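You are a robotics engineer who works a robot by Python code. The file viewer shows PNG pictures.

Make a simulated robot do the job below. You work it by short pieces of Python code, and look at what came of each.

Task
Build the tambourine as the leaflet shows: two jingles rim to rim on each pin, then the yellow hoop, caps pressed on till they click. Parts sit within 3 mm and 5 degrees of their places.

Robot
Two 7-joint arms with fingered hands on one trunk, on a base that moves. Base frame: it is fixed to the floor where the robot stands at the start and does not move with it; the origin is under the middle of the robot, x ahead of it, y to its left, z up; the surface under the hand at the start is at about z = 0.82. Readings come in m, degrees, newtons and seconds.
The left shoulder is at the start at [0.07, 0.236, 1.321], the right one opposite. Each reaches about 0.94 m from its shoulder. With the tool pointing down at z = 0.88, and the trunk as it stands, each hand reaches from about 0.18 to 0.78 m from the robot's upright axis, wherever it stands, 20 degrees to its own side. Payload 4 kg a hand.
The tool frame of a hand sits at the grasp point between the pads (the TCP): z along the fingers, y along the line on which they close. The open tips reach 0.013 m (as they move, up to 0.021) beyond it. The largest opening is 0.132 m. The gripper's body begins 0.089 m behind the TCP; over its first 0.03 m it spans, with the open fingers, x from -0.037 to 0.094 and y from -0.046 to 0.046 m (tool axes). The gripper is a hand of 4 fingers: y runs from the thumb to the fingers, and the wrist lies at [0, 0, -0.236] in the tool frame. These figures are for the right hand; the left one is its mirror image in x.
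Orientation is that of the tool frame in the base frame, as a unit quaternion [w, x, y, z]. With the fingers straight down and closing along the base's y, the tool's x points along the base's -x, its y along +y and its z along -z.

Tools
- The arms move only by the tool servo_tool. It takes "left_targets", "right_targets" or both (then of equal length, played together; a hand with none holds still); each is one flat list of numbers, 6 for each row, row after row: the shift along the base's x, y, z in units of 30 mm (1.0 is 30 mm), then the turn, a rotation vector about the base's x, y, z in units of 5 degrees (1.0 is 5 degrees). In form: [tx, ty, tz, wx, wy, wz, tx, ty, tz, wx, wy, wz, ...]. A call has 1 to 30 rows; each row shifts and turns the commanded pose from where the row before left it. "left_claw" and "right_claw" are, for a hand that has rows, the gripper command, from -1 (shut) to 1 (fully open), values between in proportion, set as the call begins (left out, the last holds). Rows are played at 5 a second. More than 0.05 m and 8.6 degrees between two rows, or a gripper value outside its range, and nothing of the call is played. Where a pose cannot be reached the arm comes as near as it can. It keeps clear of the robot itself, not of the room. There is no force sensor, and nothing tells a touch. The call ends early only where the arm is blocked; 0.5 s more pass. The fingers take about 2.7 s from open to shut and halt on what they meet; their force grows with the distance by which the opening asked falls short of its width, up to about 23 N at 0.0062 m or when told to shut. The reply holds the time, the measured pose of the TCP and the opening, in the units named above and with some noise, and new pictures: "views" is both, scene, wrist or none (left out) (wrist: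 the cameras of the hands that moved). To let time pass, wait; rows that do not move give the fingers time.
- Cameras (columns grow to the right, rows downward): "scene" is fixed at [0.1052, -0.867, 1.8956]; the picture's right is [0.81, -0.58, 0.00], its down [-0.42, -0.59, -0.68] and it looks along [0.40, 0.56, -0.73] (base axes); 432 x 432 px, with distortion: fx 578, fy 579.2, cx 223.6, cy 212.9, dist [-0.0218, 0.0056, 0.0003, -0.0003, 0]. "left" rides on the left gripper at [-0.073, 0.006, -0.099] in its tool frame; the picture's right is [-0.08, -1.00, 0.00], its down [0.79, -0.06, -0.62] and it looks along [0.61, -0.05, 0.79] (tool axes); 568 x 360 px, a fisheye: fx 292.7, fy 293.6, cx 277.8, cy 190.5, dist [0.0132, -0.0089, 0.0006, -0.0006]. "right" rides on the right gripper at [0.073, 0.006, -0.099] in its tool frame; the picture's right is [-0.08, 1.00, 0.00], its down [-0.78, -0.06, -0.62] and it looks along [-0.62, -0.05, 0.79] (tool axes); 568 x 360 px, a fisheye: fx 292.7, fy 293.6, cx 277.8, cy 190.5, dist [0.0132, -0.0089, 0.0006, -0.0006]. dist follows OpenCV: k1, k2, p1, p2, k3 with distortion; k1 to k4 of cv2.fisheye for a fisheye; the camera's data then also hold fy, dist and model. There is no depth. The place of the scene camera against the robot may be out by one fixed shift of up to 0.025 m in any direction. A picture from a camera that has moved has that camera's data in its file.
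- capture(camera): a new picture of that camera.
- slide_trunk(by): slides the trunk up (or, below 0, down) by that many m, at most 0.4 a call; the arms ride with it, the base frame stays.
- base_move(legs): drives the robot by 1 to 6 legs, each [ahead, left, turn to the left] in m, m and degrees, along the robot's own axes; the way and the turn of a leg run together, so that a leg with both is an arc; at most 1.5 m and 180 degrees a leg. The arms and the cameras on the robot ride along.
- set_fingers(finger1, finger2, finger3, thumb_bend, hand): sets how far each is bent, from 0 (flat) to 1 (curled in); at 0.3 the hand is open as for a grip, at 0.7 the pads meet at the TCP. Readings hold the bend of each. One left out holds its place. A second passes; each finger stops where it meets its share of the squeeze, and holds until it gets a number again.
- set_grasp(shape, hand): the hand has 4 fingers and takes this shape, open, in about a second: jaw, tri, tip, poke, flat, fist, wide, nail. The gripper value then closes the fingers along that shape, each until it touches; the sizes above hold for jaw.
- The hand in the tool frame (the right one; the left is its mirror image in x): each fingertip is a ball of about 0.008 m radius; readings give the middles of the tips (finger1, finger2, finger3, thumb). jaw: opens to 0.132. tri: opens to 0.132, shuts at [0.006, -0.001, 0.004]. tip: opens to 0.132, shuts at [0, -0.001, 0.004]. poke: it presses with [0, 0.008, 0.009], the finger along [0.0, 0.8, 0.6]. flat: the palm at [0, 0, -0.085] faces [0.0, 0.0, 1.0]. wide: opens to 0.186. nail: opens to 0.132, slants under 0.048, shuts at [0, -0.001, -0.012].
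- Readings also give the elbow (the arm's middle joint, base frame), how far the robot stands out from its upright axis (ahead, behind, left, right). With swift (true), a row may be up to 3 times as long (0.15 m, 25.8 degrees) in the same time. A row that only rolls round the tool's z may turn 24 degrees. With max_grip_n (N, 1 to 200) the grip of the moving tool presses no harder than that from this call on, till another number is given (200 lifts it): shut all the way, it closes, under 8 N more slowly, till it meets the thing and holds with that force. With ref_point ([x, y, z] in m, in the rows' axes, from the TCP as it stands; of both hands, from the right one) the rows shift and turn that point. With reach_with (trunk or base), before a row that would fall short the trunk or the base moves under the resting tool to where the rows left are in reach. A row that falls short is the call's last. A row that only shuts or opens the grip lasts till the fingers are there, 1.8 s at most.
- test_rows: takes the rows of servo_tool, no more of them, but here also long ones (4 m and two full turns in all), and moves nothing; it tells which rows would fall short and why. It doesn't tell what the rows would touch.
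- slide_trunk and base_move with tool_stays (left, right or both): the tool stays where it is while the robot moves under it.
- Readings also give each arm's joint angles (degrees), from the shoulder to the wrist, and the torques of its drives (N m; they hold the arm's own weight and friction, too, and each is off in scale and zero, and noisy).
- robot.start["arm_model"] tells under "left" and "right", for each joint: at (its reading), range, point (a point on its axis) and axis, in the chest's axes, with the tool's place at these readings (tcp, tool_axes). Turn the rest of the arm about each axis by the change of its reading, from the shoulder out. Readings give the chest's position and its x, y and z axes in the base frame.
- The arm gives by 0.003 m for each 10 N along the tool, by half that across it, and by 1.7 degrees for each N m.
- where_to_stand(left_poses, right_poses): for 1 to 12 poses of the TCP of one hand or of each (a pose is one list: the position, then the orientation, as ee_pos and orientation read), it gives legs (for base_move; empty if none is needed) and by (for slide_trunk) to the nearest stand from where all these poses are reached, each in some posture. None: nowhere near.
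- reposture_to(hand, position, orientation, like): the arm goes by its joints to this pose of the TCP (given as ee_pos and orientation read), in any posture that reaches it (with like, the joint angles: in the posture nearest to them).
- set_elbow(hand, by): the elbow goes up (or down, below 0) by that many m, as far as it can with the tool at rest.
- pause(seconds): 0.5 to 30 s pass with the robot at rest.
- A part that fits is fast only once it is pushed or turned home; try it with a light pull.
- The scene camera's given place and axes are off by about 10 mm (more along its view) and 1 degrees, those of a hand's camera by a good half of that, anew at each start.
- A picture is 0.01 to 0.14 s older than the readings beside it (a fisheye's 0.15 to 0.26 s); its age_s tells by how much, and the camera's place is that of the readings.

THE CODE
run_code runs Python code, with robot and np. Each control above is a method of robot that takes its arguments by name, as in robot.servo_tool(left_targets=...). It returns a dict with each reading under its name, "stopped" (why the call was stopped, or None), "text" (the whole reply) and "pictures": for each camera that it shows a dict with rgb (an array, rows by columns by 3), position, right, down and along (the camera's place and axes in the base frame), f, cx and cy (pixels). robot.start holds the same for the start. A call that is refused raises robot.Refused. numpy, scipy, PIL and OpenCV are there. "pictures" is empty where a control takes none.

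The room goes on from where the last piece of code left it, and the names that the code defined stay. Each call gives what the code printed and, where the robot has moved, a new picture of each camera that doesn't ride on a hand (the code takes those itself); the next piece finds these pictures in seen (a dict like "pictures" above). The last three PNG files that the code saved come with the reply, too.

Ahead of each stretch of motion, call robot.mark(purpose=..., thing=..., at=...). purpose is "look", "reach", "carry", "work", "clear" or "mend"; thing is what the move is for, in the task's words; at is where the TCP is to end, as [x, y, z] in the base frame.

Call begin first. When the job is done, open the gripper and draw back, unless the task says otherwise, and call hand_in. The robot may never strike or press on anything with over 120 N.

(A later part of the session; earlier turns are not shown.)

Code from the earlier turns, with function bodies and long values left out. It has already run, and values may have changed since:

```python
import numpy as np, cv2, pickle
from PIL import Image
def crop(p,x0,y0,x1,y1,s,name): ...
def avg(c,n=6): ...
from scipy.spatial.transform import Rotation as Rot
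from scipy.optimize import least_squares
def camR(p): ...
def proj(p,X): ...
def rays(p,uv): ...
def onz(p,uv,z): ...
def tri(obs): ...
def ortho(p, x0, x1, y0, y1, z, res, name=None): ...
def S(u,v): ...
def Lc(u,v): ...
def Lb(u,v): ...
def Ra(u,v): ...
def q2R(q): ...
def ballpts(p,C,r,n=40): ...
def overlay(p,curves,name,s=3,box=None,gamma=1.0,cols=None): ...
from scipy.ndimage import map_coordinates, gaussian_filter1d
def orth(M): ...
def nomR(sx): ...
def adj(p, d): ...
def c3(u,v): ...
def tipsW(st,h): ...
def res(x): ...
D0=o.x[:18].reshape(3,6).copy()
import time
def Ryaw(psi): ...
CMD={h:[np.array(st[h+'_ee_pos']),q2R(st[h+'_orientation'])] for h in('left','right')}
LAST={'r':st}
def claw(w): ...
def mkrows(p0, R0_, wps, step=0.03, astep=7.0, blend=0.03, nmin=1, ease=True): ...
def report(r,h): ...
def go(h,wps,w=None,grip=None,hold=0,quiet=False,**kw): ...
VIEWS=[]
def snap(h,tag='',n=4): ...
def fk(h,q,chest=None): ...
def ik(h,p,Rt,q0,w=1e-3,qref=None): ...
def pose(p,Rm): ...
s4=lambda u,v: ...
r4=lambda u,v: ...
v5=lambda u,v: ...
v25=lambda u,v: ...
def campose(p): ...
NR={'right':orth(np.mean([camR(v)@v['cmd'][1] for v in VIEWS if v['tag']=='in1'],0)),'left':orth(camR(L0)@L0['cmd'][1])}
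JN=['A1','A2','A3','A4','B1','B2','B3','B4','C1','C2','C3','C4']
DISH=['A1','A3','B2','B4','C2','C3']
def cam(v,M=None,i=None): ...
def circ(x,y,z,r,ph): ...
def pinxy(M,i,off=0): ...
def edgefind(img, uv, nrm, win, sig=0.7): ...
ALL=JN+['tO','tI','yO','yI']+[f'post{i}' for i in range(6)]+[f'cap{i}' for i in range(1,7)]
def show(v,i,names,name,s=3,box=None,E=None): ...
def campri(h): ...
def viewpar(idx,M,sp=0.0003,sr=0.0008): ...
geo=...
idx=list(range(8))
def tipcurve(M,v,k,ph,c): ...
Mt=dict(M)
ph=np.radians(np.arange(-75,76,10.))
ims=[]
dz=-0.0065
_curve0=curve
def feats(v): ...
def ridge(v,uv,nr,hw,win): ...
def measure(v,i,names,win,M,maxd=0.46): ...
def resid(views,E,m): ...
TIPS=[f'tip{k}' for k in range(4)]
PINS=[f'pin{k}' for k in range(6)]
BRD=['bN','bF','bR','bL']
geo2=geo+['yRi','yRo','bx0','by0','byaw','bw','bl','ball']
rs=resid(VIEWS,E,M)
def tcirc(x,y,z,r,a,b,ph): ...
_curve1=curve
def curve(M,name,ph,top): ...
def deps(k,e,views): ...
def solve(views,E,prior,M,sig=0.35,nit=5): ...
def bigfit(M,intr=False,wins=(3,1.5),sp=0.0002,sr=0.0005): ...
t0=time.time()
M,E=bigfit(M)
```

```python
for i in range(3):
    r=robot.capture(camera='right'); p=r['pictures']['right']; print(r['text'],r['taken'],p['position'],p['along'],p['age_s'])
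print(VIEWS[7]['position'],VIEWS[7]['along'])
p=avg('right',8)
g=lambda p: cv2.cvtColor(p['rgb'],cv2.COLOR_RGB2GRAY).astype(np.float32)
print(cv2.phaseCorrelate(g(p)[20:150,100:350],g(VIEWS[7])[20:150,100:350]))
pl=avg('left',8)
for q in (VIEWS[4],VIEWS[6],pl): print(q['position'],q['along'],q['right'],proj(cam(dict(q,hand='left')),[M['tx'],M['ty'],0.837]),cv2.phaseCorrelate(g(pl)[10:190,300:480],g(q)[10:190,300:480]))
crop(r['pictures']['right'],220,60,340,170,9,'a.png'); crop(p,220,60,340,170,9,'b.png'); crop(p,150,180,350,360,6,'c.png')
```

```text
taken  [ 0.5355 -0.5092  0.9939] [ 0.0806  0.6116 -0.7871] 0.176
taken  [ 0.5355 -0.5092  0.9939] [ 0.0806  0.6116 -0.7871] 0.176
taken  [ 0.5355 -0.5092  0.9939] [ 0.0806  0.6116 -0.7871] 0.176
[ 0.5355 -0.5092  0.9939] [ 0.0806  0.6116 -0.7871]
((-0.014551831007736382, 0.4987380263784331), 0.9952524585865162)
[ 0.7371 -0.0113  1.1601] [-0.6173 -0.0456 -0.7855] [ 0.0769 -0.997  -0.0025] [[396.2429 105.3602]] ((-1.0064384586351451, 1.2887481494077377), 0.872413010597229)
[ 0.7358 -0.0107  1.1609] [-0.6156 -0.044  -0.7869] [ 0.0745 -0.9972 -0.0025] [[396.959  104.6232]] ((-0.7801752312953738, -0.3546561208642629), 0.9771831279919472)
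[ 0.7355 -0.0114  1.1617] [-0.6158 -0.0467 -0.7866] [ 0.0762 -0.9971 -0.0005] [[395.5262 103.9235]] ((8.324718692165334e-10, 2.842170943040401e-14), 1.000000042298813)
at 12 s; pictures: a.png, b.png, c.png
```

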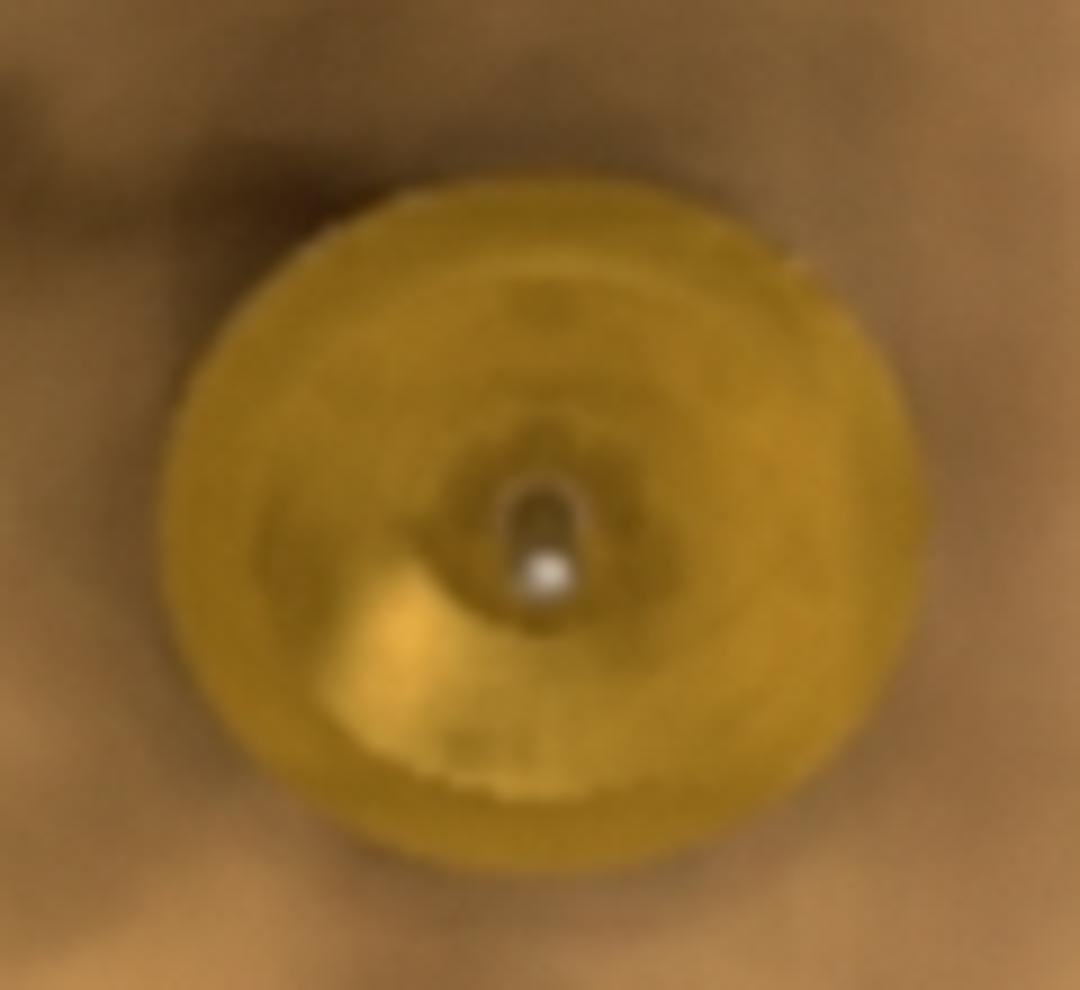

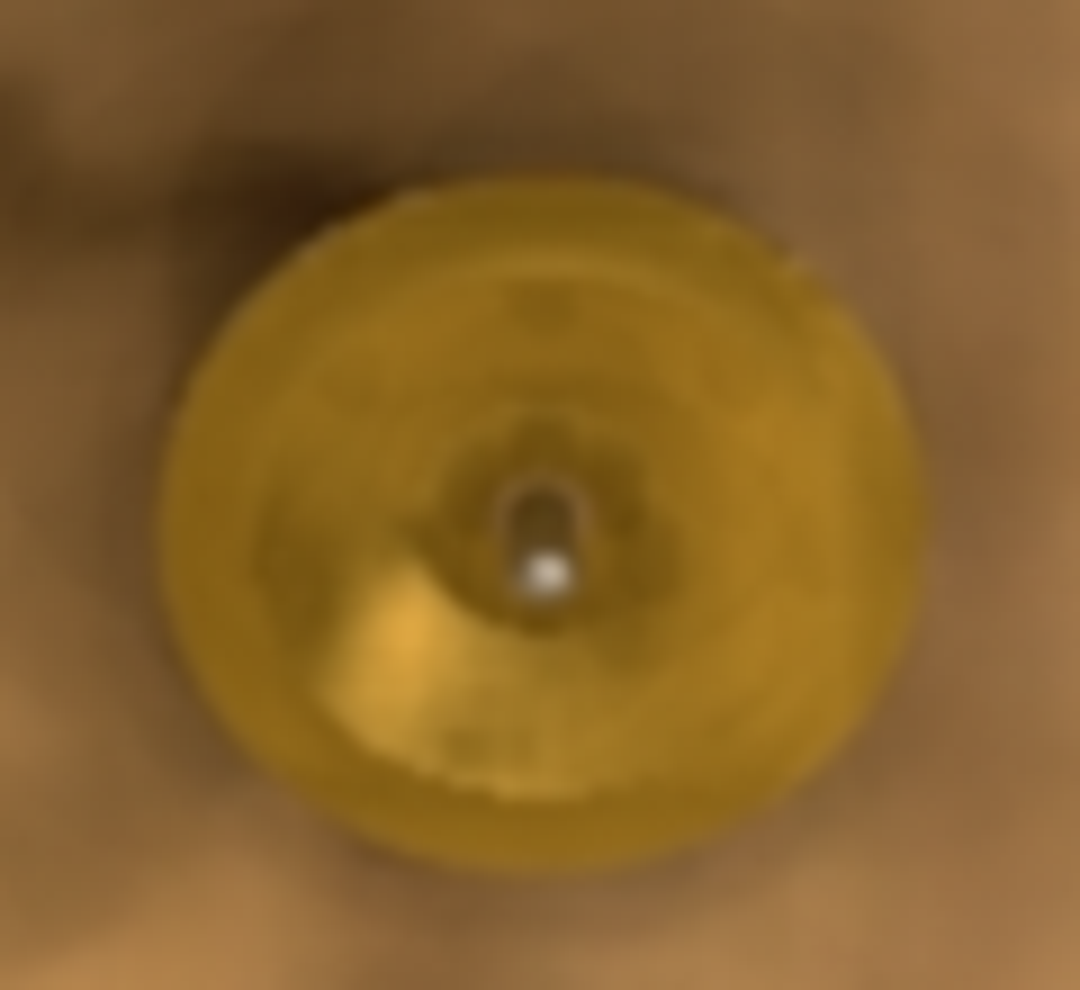

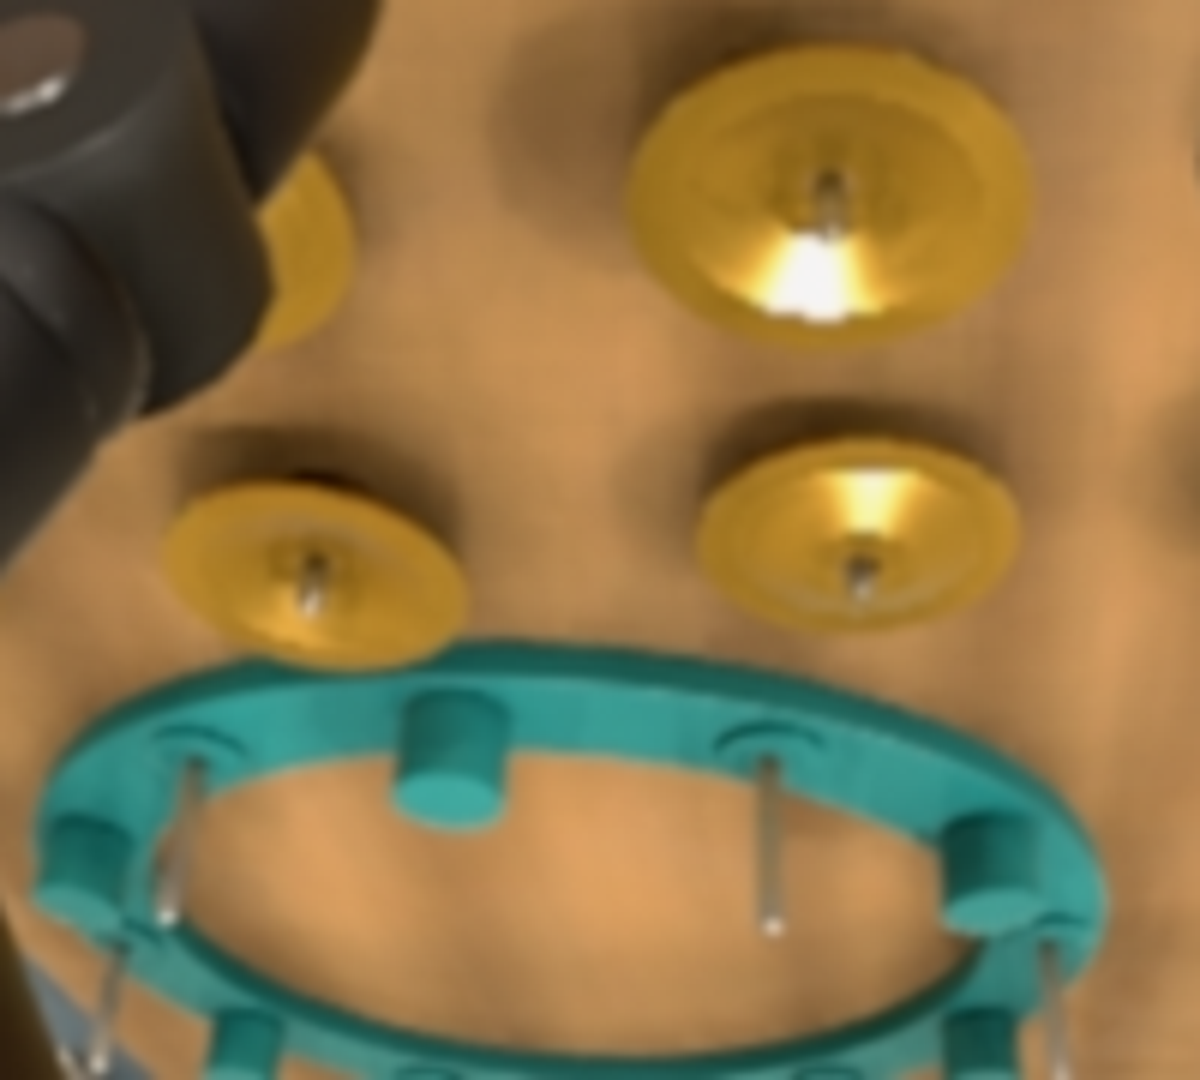

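```python
from scipy.ndimage import spline_filter
def rgbsp(v):
    if 'SP' not in v: v['SP']=[spline_filter(v['rgb'][...,k].astype(float),3) for k in range(3)]
    return v['SP']
def prof(v,uv,nr,t):
    tg=np.c_[-nr[:,1],nr[:,0]]; pr=0
    for s in(-0.8,0,0.8):
        P_=uv[:,None,:]+t[None,:,None]*nr[:,None,:]+s*tg[:,None,:]
        pr=pr+np.stack([map_coordinates(a,[P_[...,1],P_[...,0]],order=3,mode='nearest',prefilter=False) for a in rgbsp(v)],-1)/3
    return pr
def refine(v,uv,nr,hw=2.5):
    t=np.arange(-6,6.01,0.25); pr=prof(v,uv,nr,t)
    ci=pr[:,np.abs(t+hw)<0.6].mean(1); co=pr[:,np.abs(t-hw)<0.6].mean(1); d=ci-co; L=np.linalg.norm(d,axis=1)
    s=(pr*d[:,None,:]).sum(2)/np.maximum(L,1e-6)[:,None]
    g=-gaussian_filter1d(s,3.2,axis=1,order=1,mode='nearest')*4
    gi=g.copy(); gi[:,np.abs(t)>1.75]=-1e9; j=gi.argmax(1); n=np.arange(len(j))
    a,b,c=g[n,j-1],g[n,j],g[n,j+1]; den=a-2*b+c; ok=(b>=a)&(b>=c)&(den<0)&(L>18)
    return t[j]+0.25*np.where(ok,0.5*(a-c)/np.where(den<0,den,-1),0),ok,ci,co
_measure0=measure
def measure(v,i,names,win,M,maxd=0.46):
    out=[]
    for e in _measure0(v,i,names,win,M,maxd):
        if e[1] in JN or e[1][0]=='J':
            d,k,ci,co=refine(v,e[4],e[5]); 
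            if k.sum()<3: continue
            e=(e[0],e[1],e[2][k],e[3][k],e[4][k]+d[k,None]*e[5][k],e[5][k],e[6][k])
        out.append(e)
    return out
_curve2=curve
def curve(M,name,ph,top):
    X=_curve2(M,name,ph,top)
    if name in JN: X[:,2]+=np.where(top,0.5,-0.5)*M['th']
    return X
_deps0=deps
def deps(k,e,views): return e[1] in JN if k=='th' else _deps0(k,e,views)
M['th']=0.001; geo2=geo2+['th']
for k in JN: M[k+'a']=0;M[k+'b']=0
M,E=bigfit(M,wins=(2,2),sp=0.0005,sr=0.001)
rs=resid(VIEWS,E,M)
for i in idx: print(i,' '.join(f"{e[1]}:{np.median(r):.1f}/{1.48*np.median(np.abs(r-np.median(r))):.1f}" for e,r in zip(E,rs) if e[0]==i))
show(VIEWS[7],7,ALL,'a.png',s=5,box=(90,60,350,340),E=E);
```

```text
0.12054739870430706
0.12222309552357229
{'right0': (-0.0037, 0.0003), 'right1': (0.0012, 0.0004), 'right2': (0.0166, 0.0005), 'right3': (-0.0095, 0.0008), 'right4': (-0.0001, 0.0009), 'right5': (0.0032, 0.001), 'left0': (0.0016, 0.0005), 'left1': (-0.0038, 0.0004), 'left2': (0.0046, 0.0006), 'left3': (-0.0038, 0.0012), 'left4': (-0.0018, 0.0014), 'left5': (-0.0024, 0.0011), 'zD': (0.8438, 0.0005), 'zU': (0.8401, 0.0005), 'rj': (0.0219, 0.0), 'zb': (0.829, 0.0006), 'tx': (0.6275, 0.0003), 'ty': (-0.1624, 0.0003), 'tz': (0.837, 0.0005), 'tRi': (0.0862, 0.0001), 'tRo': (0.11, 0.0001), 'tR': (0.0982, 0.0001), 'tyaw': (-0.0529, 0.0011), 'pz': (0.8536, 0.0005), 'pr': (0.0086, 0.0001), 'yx': (0.6487, 0.0005), 'yy': (0.0924, 0.0004), 'yz': (0.8443, 0.0008), 'yRi': (0.085, 0.0002), 'yRo': (0.1095, 0.0002), 'bx0': (0.4118, 0.0003), 'by0': (-0.4918, 0.0003), 'byaw': (-0.0516, 0.0011), 'bw': (0.3399, 0.0004), 'bl': (0.745, 0.01), 'ball': (0.0077, 0.0002), 'th': (0.0006, 0.0002), 'ya': (0.0732, 0.0024), 'yb': (-0.0082, 0.0023)}
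0 [ 0.2928  0.5936 -0.2918 -2.3509  0.6749 -0.405 ]
1 [-0.288   0.0719  0.043   0.1577 -0.8355  1.1959]
2 [ 0.6532  0.0132 -0.2488 -0.6862  1.5473  0.109 ]
3 [-1.3855 -0.7969  1.7229  1.5115 -1.5604  0.4051]
4 [ 0.608  -0.8405  0.2553  0.4787 -0.8154 -0.2415]
5 [-0.176   0.5568 -0.9303 -0.5768 -1.4785 -0.5749]
6 [-0.3139  0.7538 -0.2803 -0.663   1.6382 -0.9707]
7 [ 0.601  -0.3621 -0.1872  2.0368  0.8162  0.488 ]
A1 [ 0.4778 -0.3   ] [-0.1  0.4]; A2 [ 0.5538 -0.304 ] [ 0.1 -0. ]; A3 [ 0.6298 -0.3075] [0.9 0.4]; A4 [ 0.706  -0.3116] [-0.1 -0.6]; B1 [ 0.4745 -0.3659] [-0.1  0.7]; B2 [ 0.5505 -0.3698] [-0.4 -0.1]; B3 [ 0.6264 -0.3738] [0.4 0.3]; B4 [ 0.7023 -0.3775] [-0.2 -0.3]; C1 [ 0.4711 -0.4318] [0.  0.1]; C2 [ 0.547  -0.4358] [-0.1  0.1]; C3 [ 0.6229 -0.4397] [ 0.1 -0.7]; C4 [ 0.6987 -0.4434] [-0.2  0.2]; 
0 A1:0.1/0.1 A2:0.1/0.2 B1:-0.1/0.1 B2:0.1/0.2 C1:-0.0/0.1 C2:-0.0/0.1 cap5:0.0/0.2 cap6:-0.1/0.2 bN:-0.6/0.1 bR:0.2/0.1 tip0:0.9/2.4 tip1:-1.7/1.8 tip2:0.9/0.8 tip3:-0.3/1.0
1 tO:0.0/0.1 tI:0.1/0.1 yO:-0.0/0.1 yI:0.0/0.1 post1:-0.0/0.1 post3:0.1/0.1 post4:-0.2/0.1 cap1:0.1/0.1 cap2:-0.1/0.2 cap3:-0.2/0.1 cap4:0.1/0.3 pin2:0.1/0.1 pin5:-0.1/0.0 bN:0.0/0.2 tip0:0.2/0.2 tip1:-1.7/0.7 tip2:0.9/0.9
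2 A1:0.1/0.1 A2:0.1/0.2 A3:-0.1/0.2 A4:0.0/0.2 B1:0.1/0.2 B2:-0.1/0.1 B3:0.0/0.2 B4:-0.0/0.2 C1:-0.1/0.1 C2:-0.1/0.1 C3:0.0/0.1 tO:0.1/0.1 tI:-0.0/0.1 post3:0.2/0.1 post4:0.1/0.0 post5:0.1/0.2 cap6:-0.3/0.1 pin2:-0.3/0.2 pin4:-0.0/0.2 pin5:0.2/0.2 bN:-0.2/0.0 bF:-0.0/0.2 bR:0.1/0.1
3 A1:0.1/0.2 A2:-0.0/0.3 A3:0.1/0.2 A4:0.0/0.2 B1:-0.0/0.1 B2:0.0/0.2 B3:0.0/0.1 B4:0.0/0.2 C1:-0.2/0.1 C2:-0.0/0.1 C3:-0.1/0.1 C4:0.1/0.2 tI:-0.1/0.1 post4:-0.0/0.0 post5:0.1/0.2 cap6:-0.0/0.1 pin0:-0.1/0.0 bN:0.2/0.2 bF:-0.1/0.1 bR:-1.3/0.2
4 tO:-0.0/0.1 tI:0.0/0.1 yO:0.0/0.2 yI:0.0/0.2 post0:-0.3/0.3 post1:-0.6/0.3 post2:0.0/0.2 post3:0.2/0.1 post4:-0.1/0.2 post5:0.0/0.2 cap2:0.1/0.1 cap3:-0.1/0.1 cap4:0.1/0.2 pin0:-0.0/0.2 pin1:0.1/0.0 pin2:-0.1/0.1 bN:0.1/0.1 bF:-0.3/0.0
5 A1:0.0/0.2 A2:0.1/0.2 A3:0.1/0.2 A4:-0.1/0.2 B1:0.0/0.1 B2:0.1/0.1 B3:0.0/0.2 B4:0.0/0.2 C1:-0.0/0.2 C2:0.0/0.2 C3:-0.1/0.1 C4:-0.1/0.1 tO:-0.0/0.1 tI:0.0/0.1 post2:0.0/0.1 post3:-0.0/0.2 post4:0.1/0.1 cap4:0.1/0.2 cap5:0.1/0.2 cap6:0.2/0.1 pin0:0.1/0.1 bN:0.1/0.2 bF:0.3/0.1 bR:0.2/0.1 tip0:-0.1/0.4 tip1:-1.0/2.7 tip2:1.0/2.1 tip3:-0.3/1.1
6 tO:0.0/0.2 tI:0.0/0.1 yO:0.0/0.2 yI:0.0/0.1 post0:-0.3/0.2 post1:-0.5/0.4 post2:-0.1/0.1 post3:0.2/0.1 post4:-0.0/0.2 post5:0.1/0.3 cap2:0.1/0.0 cap3:0.1/0.2 cap4:0.3/0.3 pin0:-0.1/0.1 pin1:-0.2/0.1 pin2:-0.1/0.1 pin3:0.1/0.3 bN:-0.1/0.1 bF:-0.1/0.0 tip0:1.0/1.4 tip1:-1.3/0.6 tip2:1.6/0.2 tip3:-2.1/0.3
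7 A1:0.0/0.2 A2:-0.0/0.2 A3:0.0/0.2 B2:0.0/0.2 B3:0.0/0.2 B4:0.0/0.1 C1:-0.1/0.1 C2:-0.0/0.1 C3:-0.0/0.1 C4:0.0/0.2 tO:0.1/0.2 tI:-0.0/0.2 post3:-0.3/0.1 post4:0.1/0.2 post5:0.1/0.2 cap4:0.3/0.3 cap5:0.1/0.2 bN:0.2/0.5 bF:0.1/0.1 bR:0.1/0.1 tip0:0.1/3.6 tip1:1.8/2.7 tip2:1.5/2.6 tip3:-1.0/1.4
at 12 s; pictures: a.png
```

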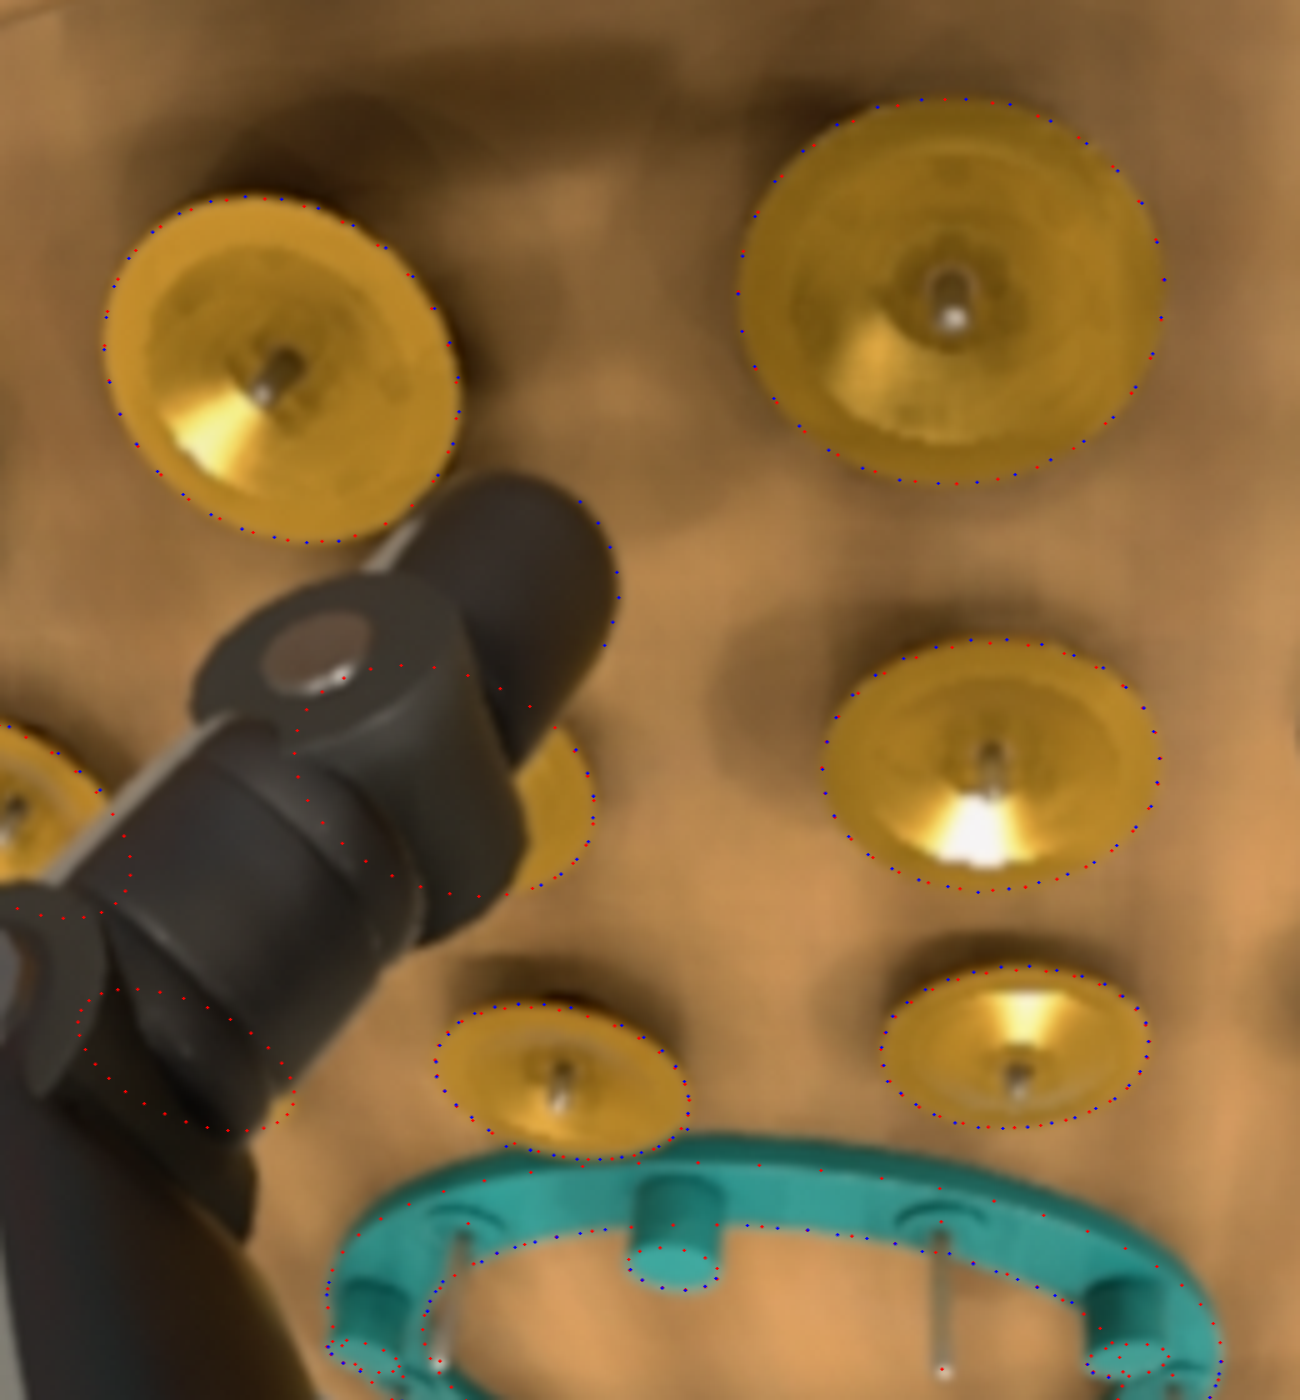

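```python
for h in('right','left'):
    NR[h]=orth(np.mean([camR(v)@v['Rt'] for v in VIEWS if v['hand']==h]+[camR(v)@v['cmd'][1] for v in VIEWS if v['hand']==h and v['tag'] in('in1','in2','hoverC2')],0))
for k in JN: M[k+'a']=0;M[k+'b']=0
M['pinz']=0.870
def mount(h):
    sx=1 if h=='right' else -1
    p=dict(position=np.array([0.073*sx,0.006,-0.099]),right=NR[h][0],down=NR[h][1],along=NR[h][2])
    q=adj(p,np.array([M[f'{h}{k}'] for k in range(6)])); return q['position'],camR(q)
def truepose(v,i,m=None):
    c=cam(v,m,i); mp,mR=mount(v['hand']); Rt=camR(c).T@mR; return c['position']-Rt@mp,Rt
def totool(v,i,X,m=None):
    t,Rt=truepose(v,i,m); return (np.array(X)-t)@Rt
for i in idx:
    v=VIEWS[i]; t,Rt=truepose(v,i); print(i,v['tag'],(t-v['cmd'][0])*1000,(t-v['tcp'])*1000,np.degrees(Rot.from_matrix(Rt@v['cmd'][1].T).as_rotvec()))
def jpos(k,m=None):
    m=m or M; return np.array([m[k+'x'],m[k+'y'],m['zD'] if k in DISH else m['zU']])
GP=np.array([0,-0.001,0.004])
pt=totool(VIEWS[7],7,jpos('C2')); print(pt)
tp=CMD['right'][0]+CMD['right'][1]@(pt-GP); print(tp)
def locate(v,i,names,wins=(4,2),sp=0.001,sr=0.0015,free=None,maxd=0.36):
    global M
    for win in wins:
        pr=viewpar([i],M,sp,sr); pr.update(free or {})
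        E=measure(v,i,names,win,M,maxd); M,sd,e=solve(VIEWS,E,pr,M)
    print('view',i,v['tag'],'n',sum(len(x[2]) for x in E),'res',round(e,2),'dv',np.round(np.array([M[f'v{i}_{k}'] for k in range(6)])*1000,1))
    return E,sd
ONPEG=list(JN); HOOP=['tO','tI']+[f'post{i}' for i in range(6)]+PINS
r=go('right',[(tp,Ryaw(87))],step=0.02)
v=snap('right','atC2'); i=len(VIEWS)-1
E,sd=locate(v,i,ONPEG+HOOP)
print(totool(v,i,jpos('C2')), truepose(v,i)[0]-CMD['right'][0])
c=cam(v,M,i)
show(v,i,ALL,'a.png',s=3,E=E);
```

```text
0 start [0.8257 0.6034 0.1966] [0.8257 0.6034 0.1966] [-0.0484 -0.026   0.0233]
1 start [-0.3122 -0.1721  1.1876] [-0.3122 -0.1721  1.1876] [0.0543 0.0647 0.037 ]
2 in1 [-0.5967 -0.2045  0.9535] [ 1.2033 -0.7045  0.9535] [0.0688 0.0954 0.0269]
3 afterbase [ 1.0123 -1.1216 -2.0532] [ 3.3528 -0.9357 -1.7389] [-0.1097  0.1239 -0.0957]
4 afterbase [ 0.4695 -0.5187 -0.6678] [ 0.9369  0.9609 -0.5125] [0.1059 0.0498 0.1023]
5 in2 [ 1.6967 -0.3118  1.7136] [ 0.9967 -0.1118  1.0136] [ 0.0415  0.013  -0.0569]
6 wait [-1.6888  0.8211  1.4502] [0.8786 0.6006 1.9055] [ 0.0259 -0.0256  0.0842]
7 hoverC2 [-0.4096 -1.0568 -0.2661] [-0.5096 -0.4568 -0.9661] [-0.0757  0.1255 -0.1009]
[-0.0015 -0.0024  0.051 ]
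[ 0.5465 -0.4346  0.848 ]
t=13.4 right pos [ 0.5463 -0.4348  0.8473] err_mm [-0.2 -0.2 -0.7] rot_err [ 0.08  0.08 -0.08] gap 0.0538 bend [0.54, 0.54, 0.54, 0.54] stopped None
view 8 atC2 n 241 res 0.16 dv [ 1.1  1.5 -2.7  1.4 -0.   0.4]
[ 0.0009 -0.0002  0.0072] [ 0.0003 -0.0003  0.0029]
at 13 s; pictures: scene, a.png
```

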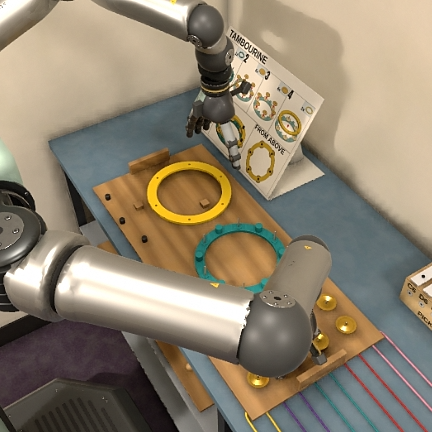

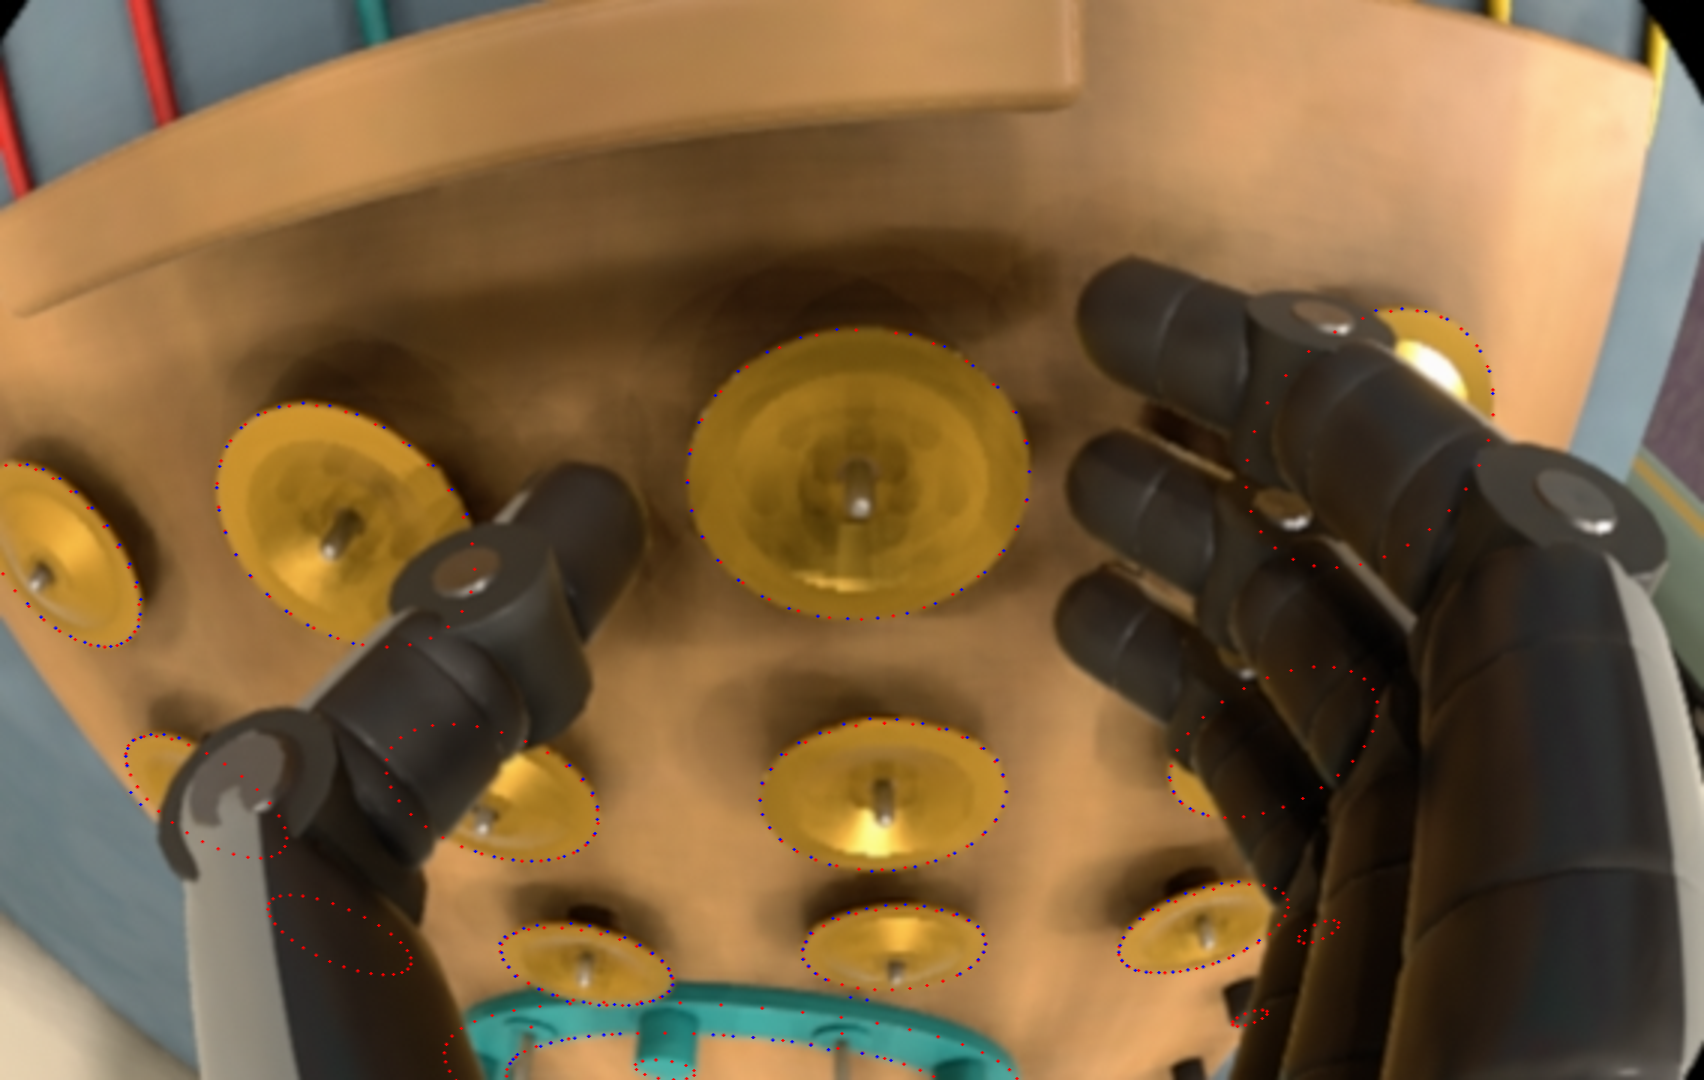

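```python
r=robot.pause(seconds=0.5); LAST['r']=r; report(r,'right')
v=snap('right','atC2b'); i=len(VIEWS)-1
E,sd=locate(v,i,ONPEG+HOOP)
print(totool(v,i,jpos('C2')), truepose(v,i)[0]-CMD['right'][0], r['right_fingertips'])
```

```text
t=13.9 right pos [ 0.5461 -0.4346  0.8475] err_mm [-0.4  0.  -0.5] rot_err [ 0.08  0.08 -0.08] gap 0.0538 bend [0.54, 0.54, 0.54, 0.54] stopped None
view 9 atC2b n 238 res 0.16 dv [ 0.7 -0.1 -1.   1.1 -1.2 -0.4]
[0.0008 0.0001 0.005 ] [ 0.0006 -0.0004  0.0007] [[0.024, 0.035, 0.0048], [0.0011, 0.0349, 0.0048], [-0.0231, 0.0349, 0.0048], [-0.0003, -0.036, 0.0029]]
at 14 s; pictures: scene
```

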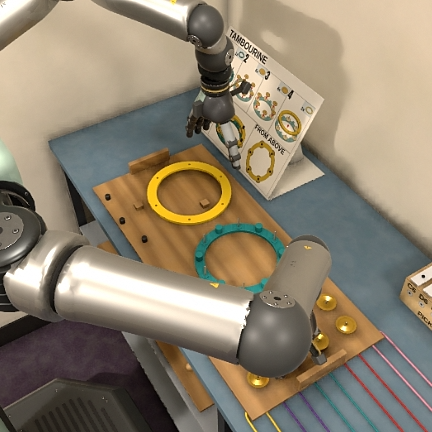

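```python
def gripper(h,w,n=1,grip=None):
    a={h+'_targets':[0.0]*(6*n),h+'_claw':claw(w)}
    if grip is not None: a['max_grip_n']=grip
    r=robot.servo_tool(**a); LAST['r']=r; report(r,h); return r
GP=np.array([0,-0.0005,0.004])
pt=totool(v,i,jpos('C2')); tp=CMD['right'][0]+CMD['right'][1]@(pt-GP)
r=go('right',[(tp,Ryaw(87))],quiet=True)
r=gripper('right',0,n=2,grip=8); print(r['right_fingertips'])
v=snap('right','gripC2'); i=len(VIEWS)-1
ONPEG.remove('C2')
E,sd=locate(v,i,ONPEG+HOOP)
print(totool(v,i,jpos('C2')))
show(v,i,ALL,'a.png',s=3,E=E);
```

```text
t=15.9 right pos [ 0.5458 -0.4339  0.8485] err_mm [-0.1  1.5  1.4] rot_err [ 0.08  0.08 -0.08] gap 0.0364 bend [0.63, 0.57, 0.63, 0.57] stopped None
[[0.0225, 0.0194, 0.0051], [-0.0003, 0.0293, 0.0058], [-0.0224, 0.0189, 0.0058], [-0.0004, -0.0319, 0.0038]]
view 10 gripC2 n 194 res 0.16 dv [ 0.9 -0.7 -0.2  2.5 -0.  -0.4]
[ 0.0007 -0.0003  0.0043]
at 16 s; pictures: scene, a.png
```

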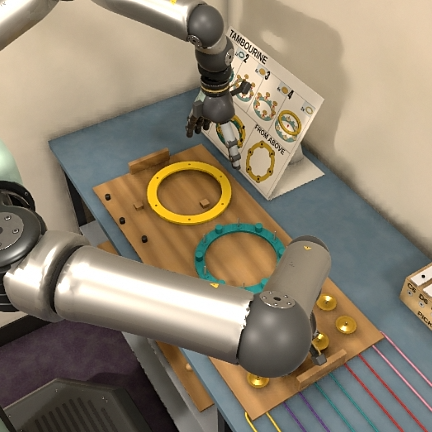

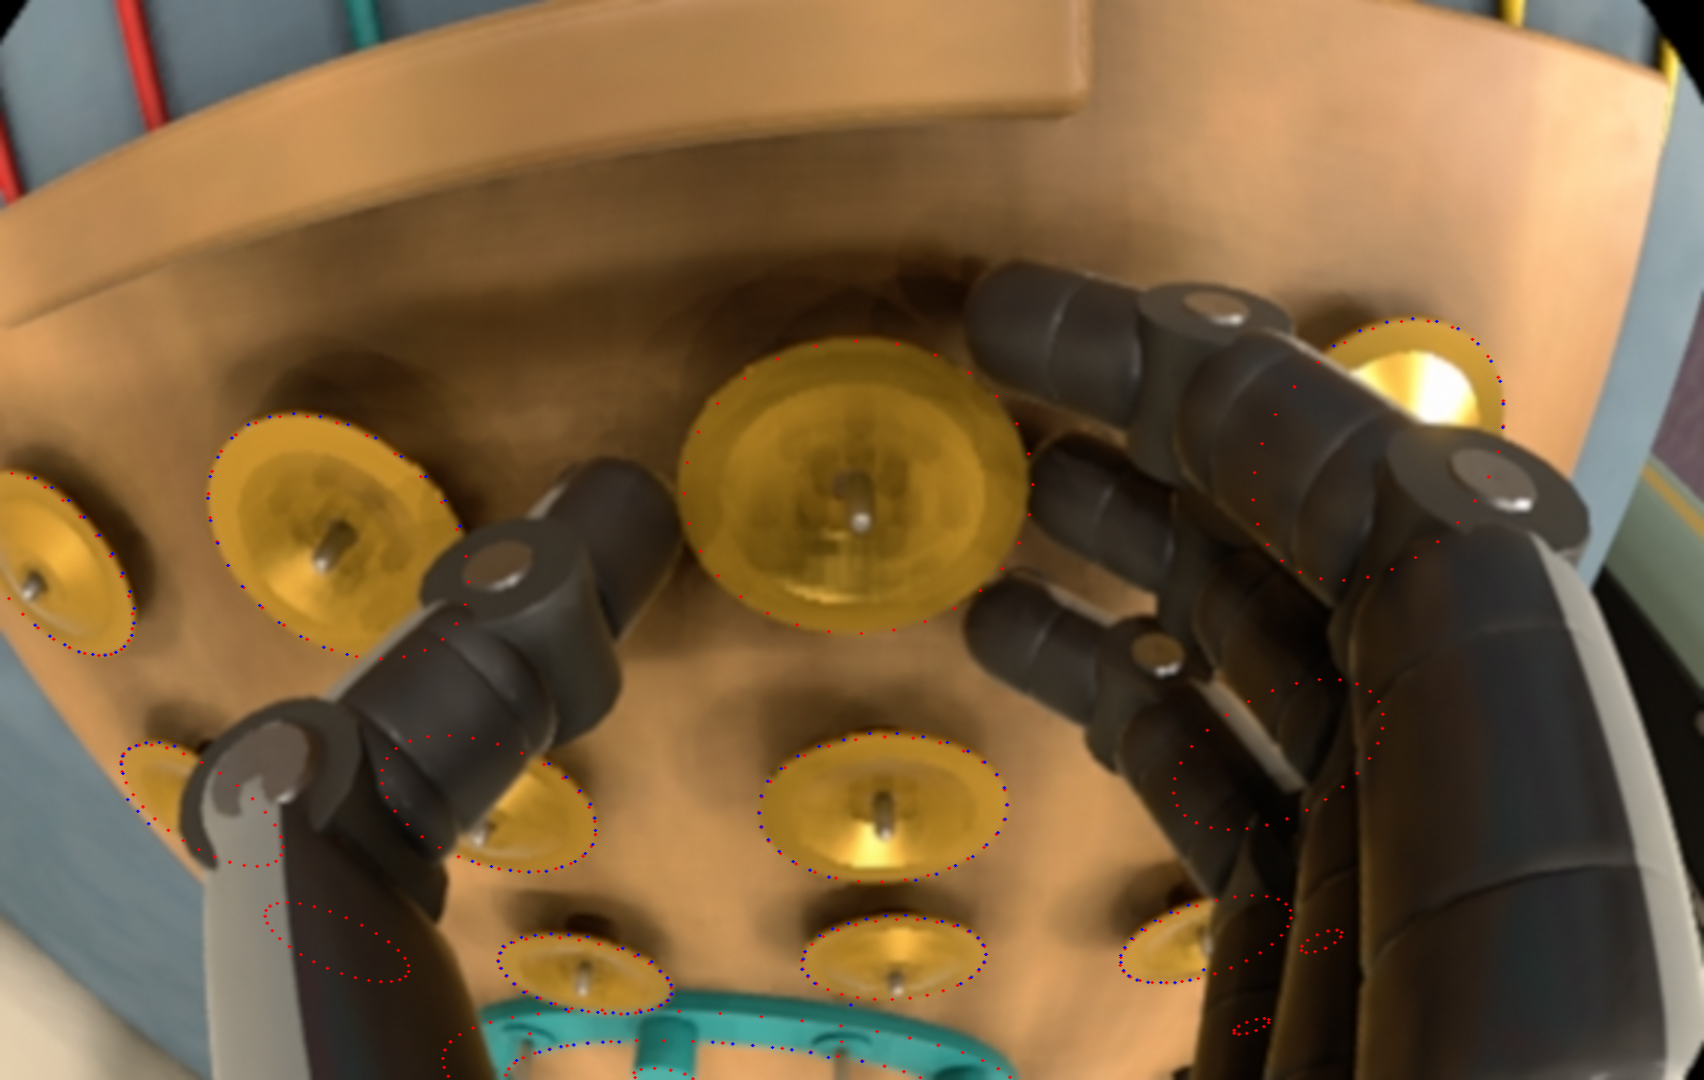

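```python
def liftpath(p0,R0_,p1,R1,zc=0.902):
    return [([p0[0],p0[1],p0[2]+0.02],R0_),([p0[0],p0[1],zc],R0_),([p1[0],p1[1],zc],R1),(p1,R1)]
GP=np.array([0.0005,-0.0013,0.004])
px=pinxy(M,3); R1=Ryaw(87)
tp=np.array([*px,0.883])-R1@GP
robot.mark(purpose='carry',thing='lower jingle 1',at=[float(tp[0]),float(tp[1]),0.853])
r=go('right',liftpath(CMD['right'][0],CMD['right'][1],tp,R1),hold=2,step=0.035); print(r['right_fingertips'])
v=snap('right','hover_p3'); i=len(VIEWS)-1
vl=snap('left','obs'); il=len(VIEWS)-1
show(v,i,ALL,'a.png',s=3); show(vl,il,ALL,'b.png',s=6,box=(290,10,500,210));
```

```text
t=19.7 right pos [ 0.5283 -0.1573  0.8848] err_mm [ 0.1 -0.6 -2.2] rot_err [ 0.08  0.08 -0.08] gap 0.0 bend [0.73, 0.7, 0.73, 0.71] stopped None
[[0.0227, 0.0003, 0.004], [-0.0004, 0.0066, 0.0061], [-0.0224, -0.0002, 0.0031], [0.0002, -0.0069, 0.0019]]
at 20 s; pictures: scene, a.png, b.png
```

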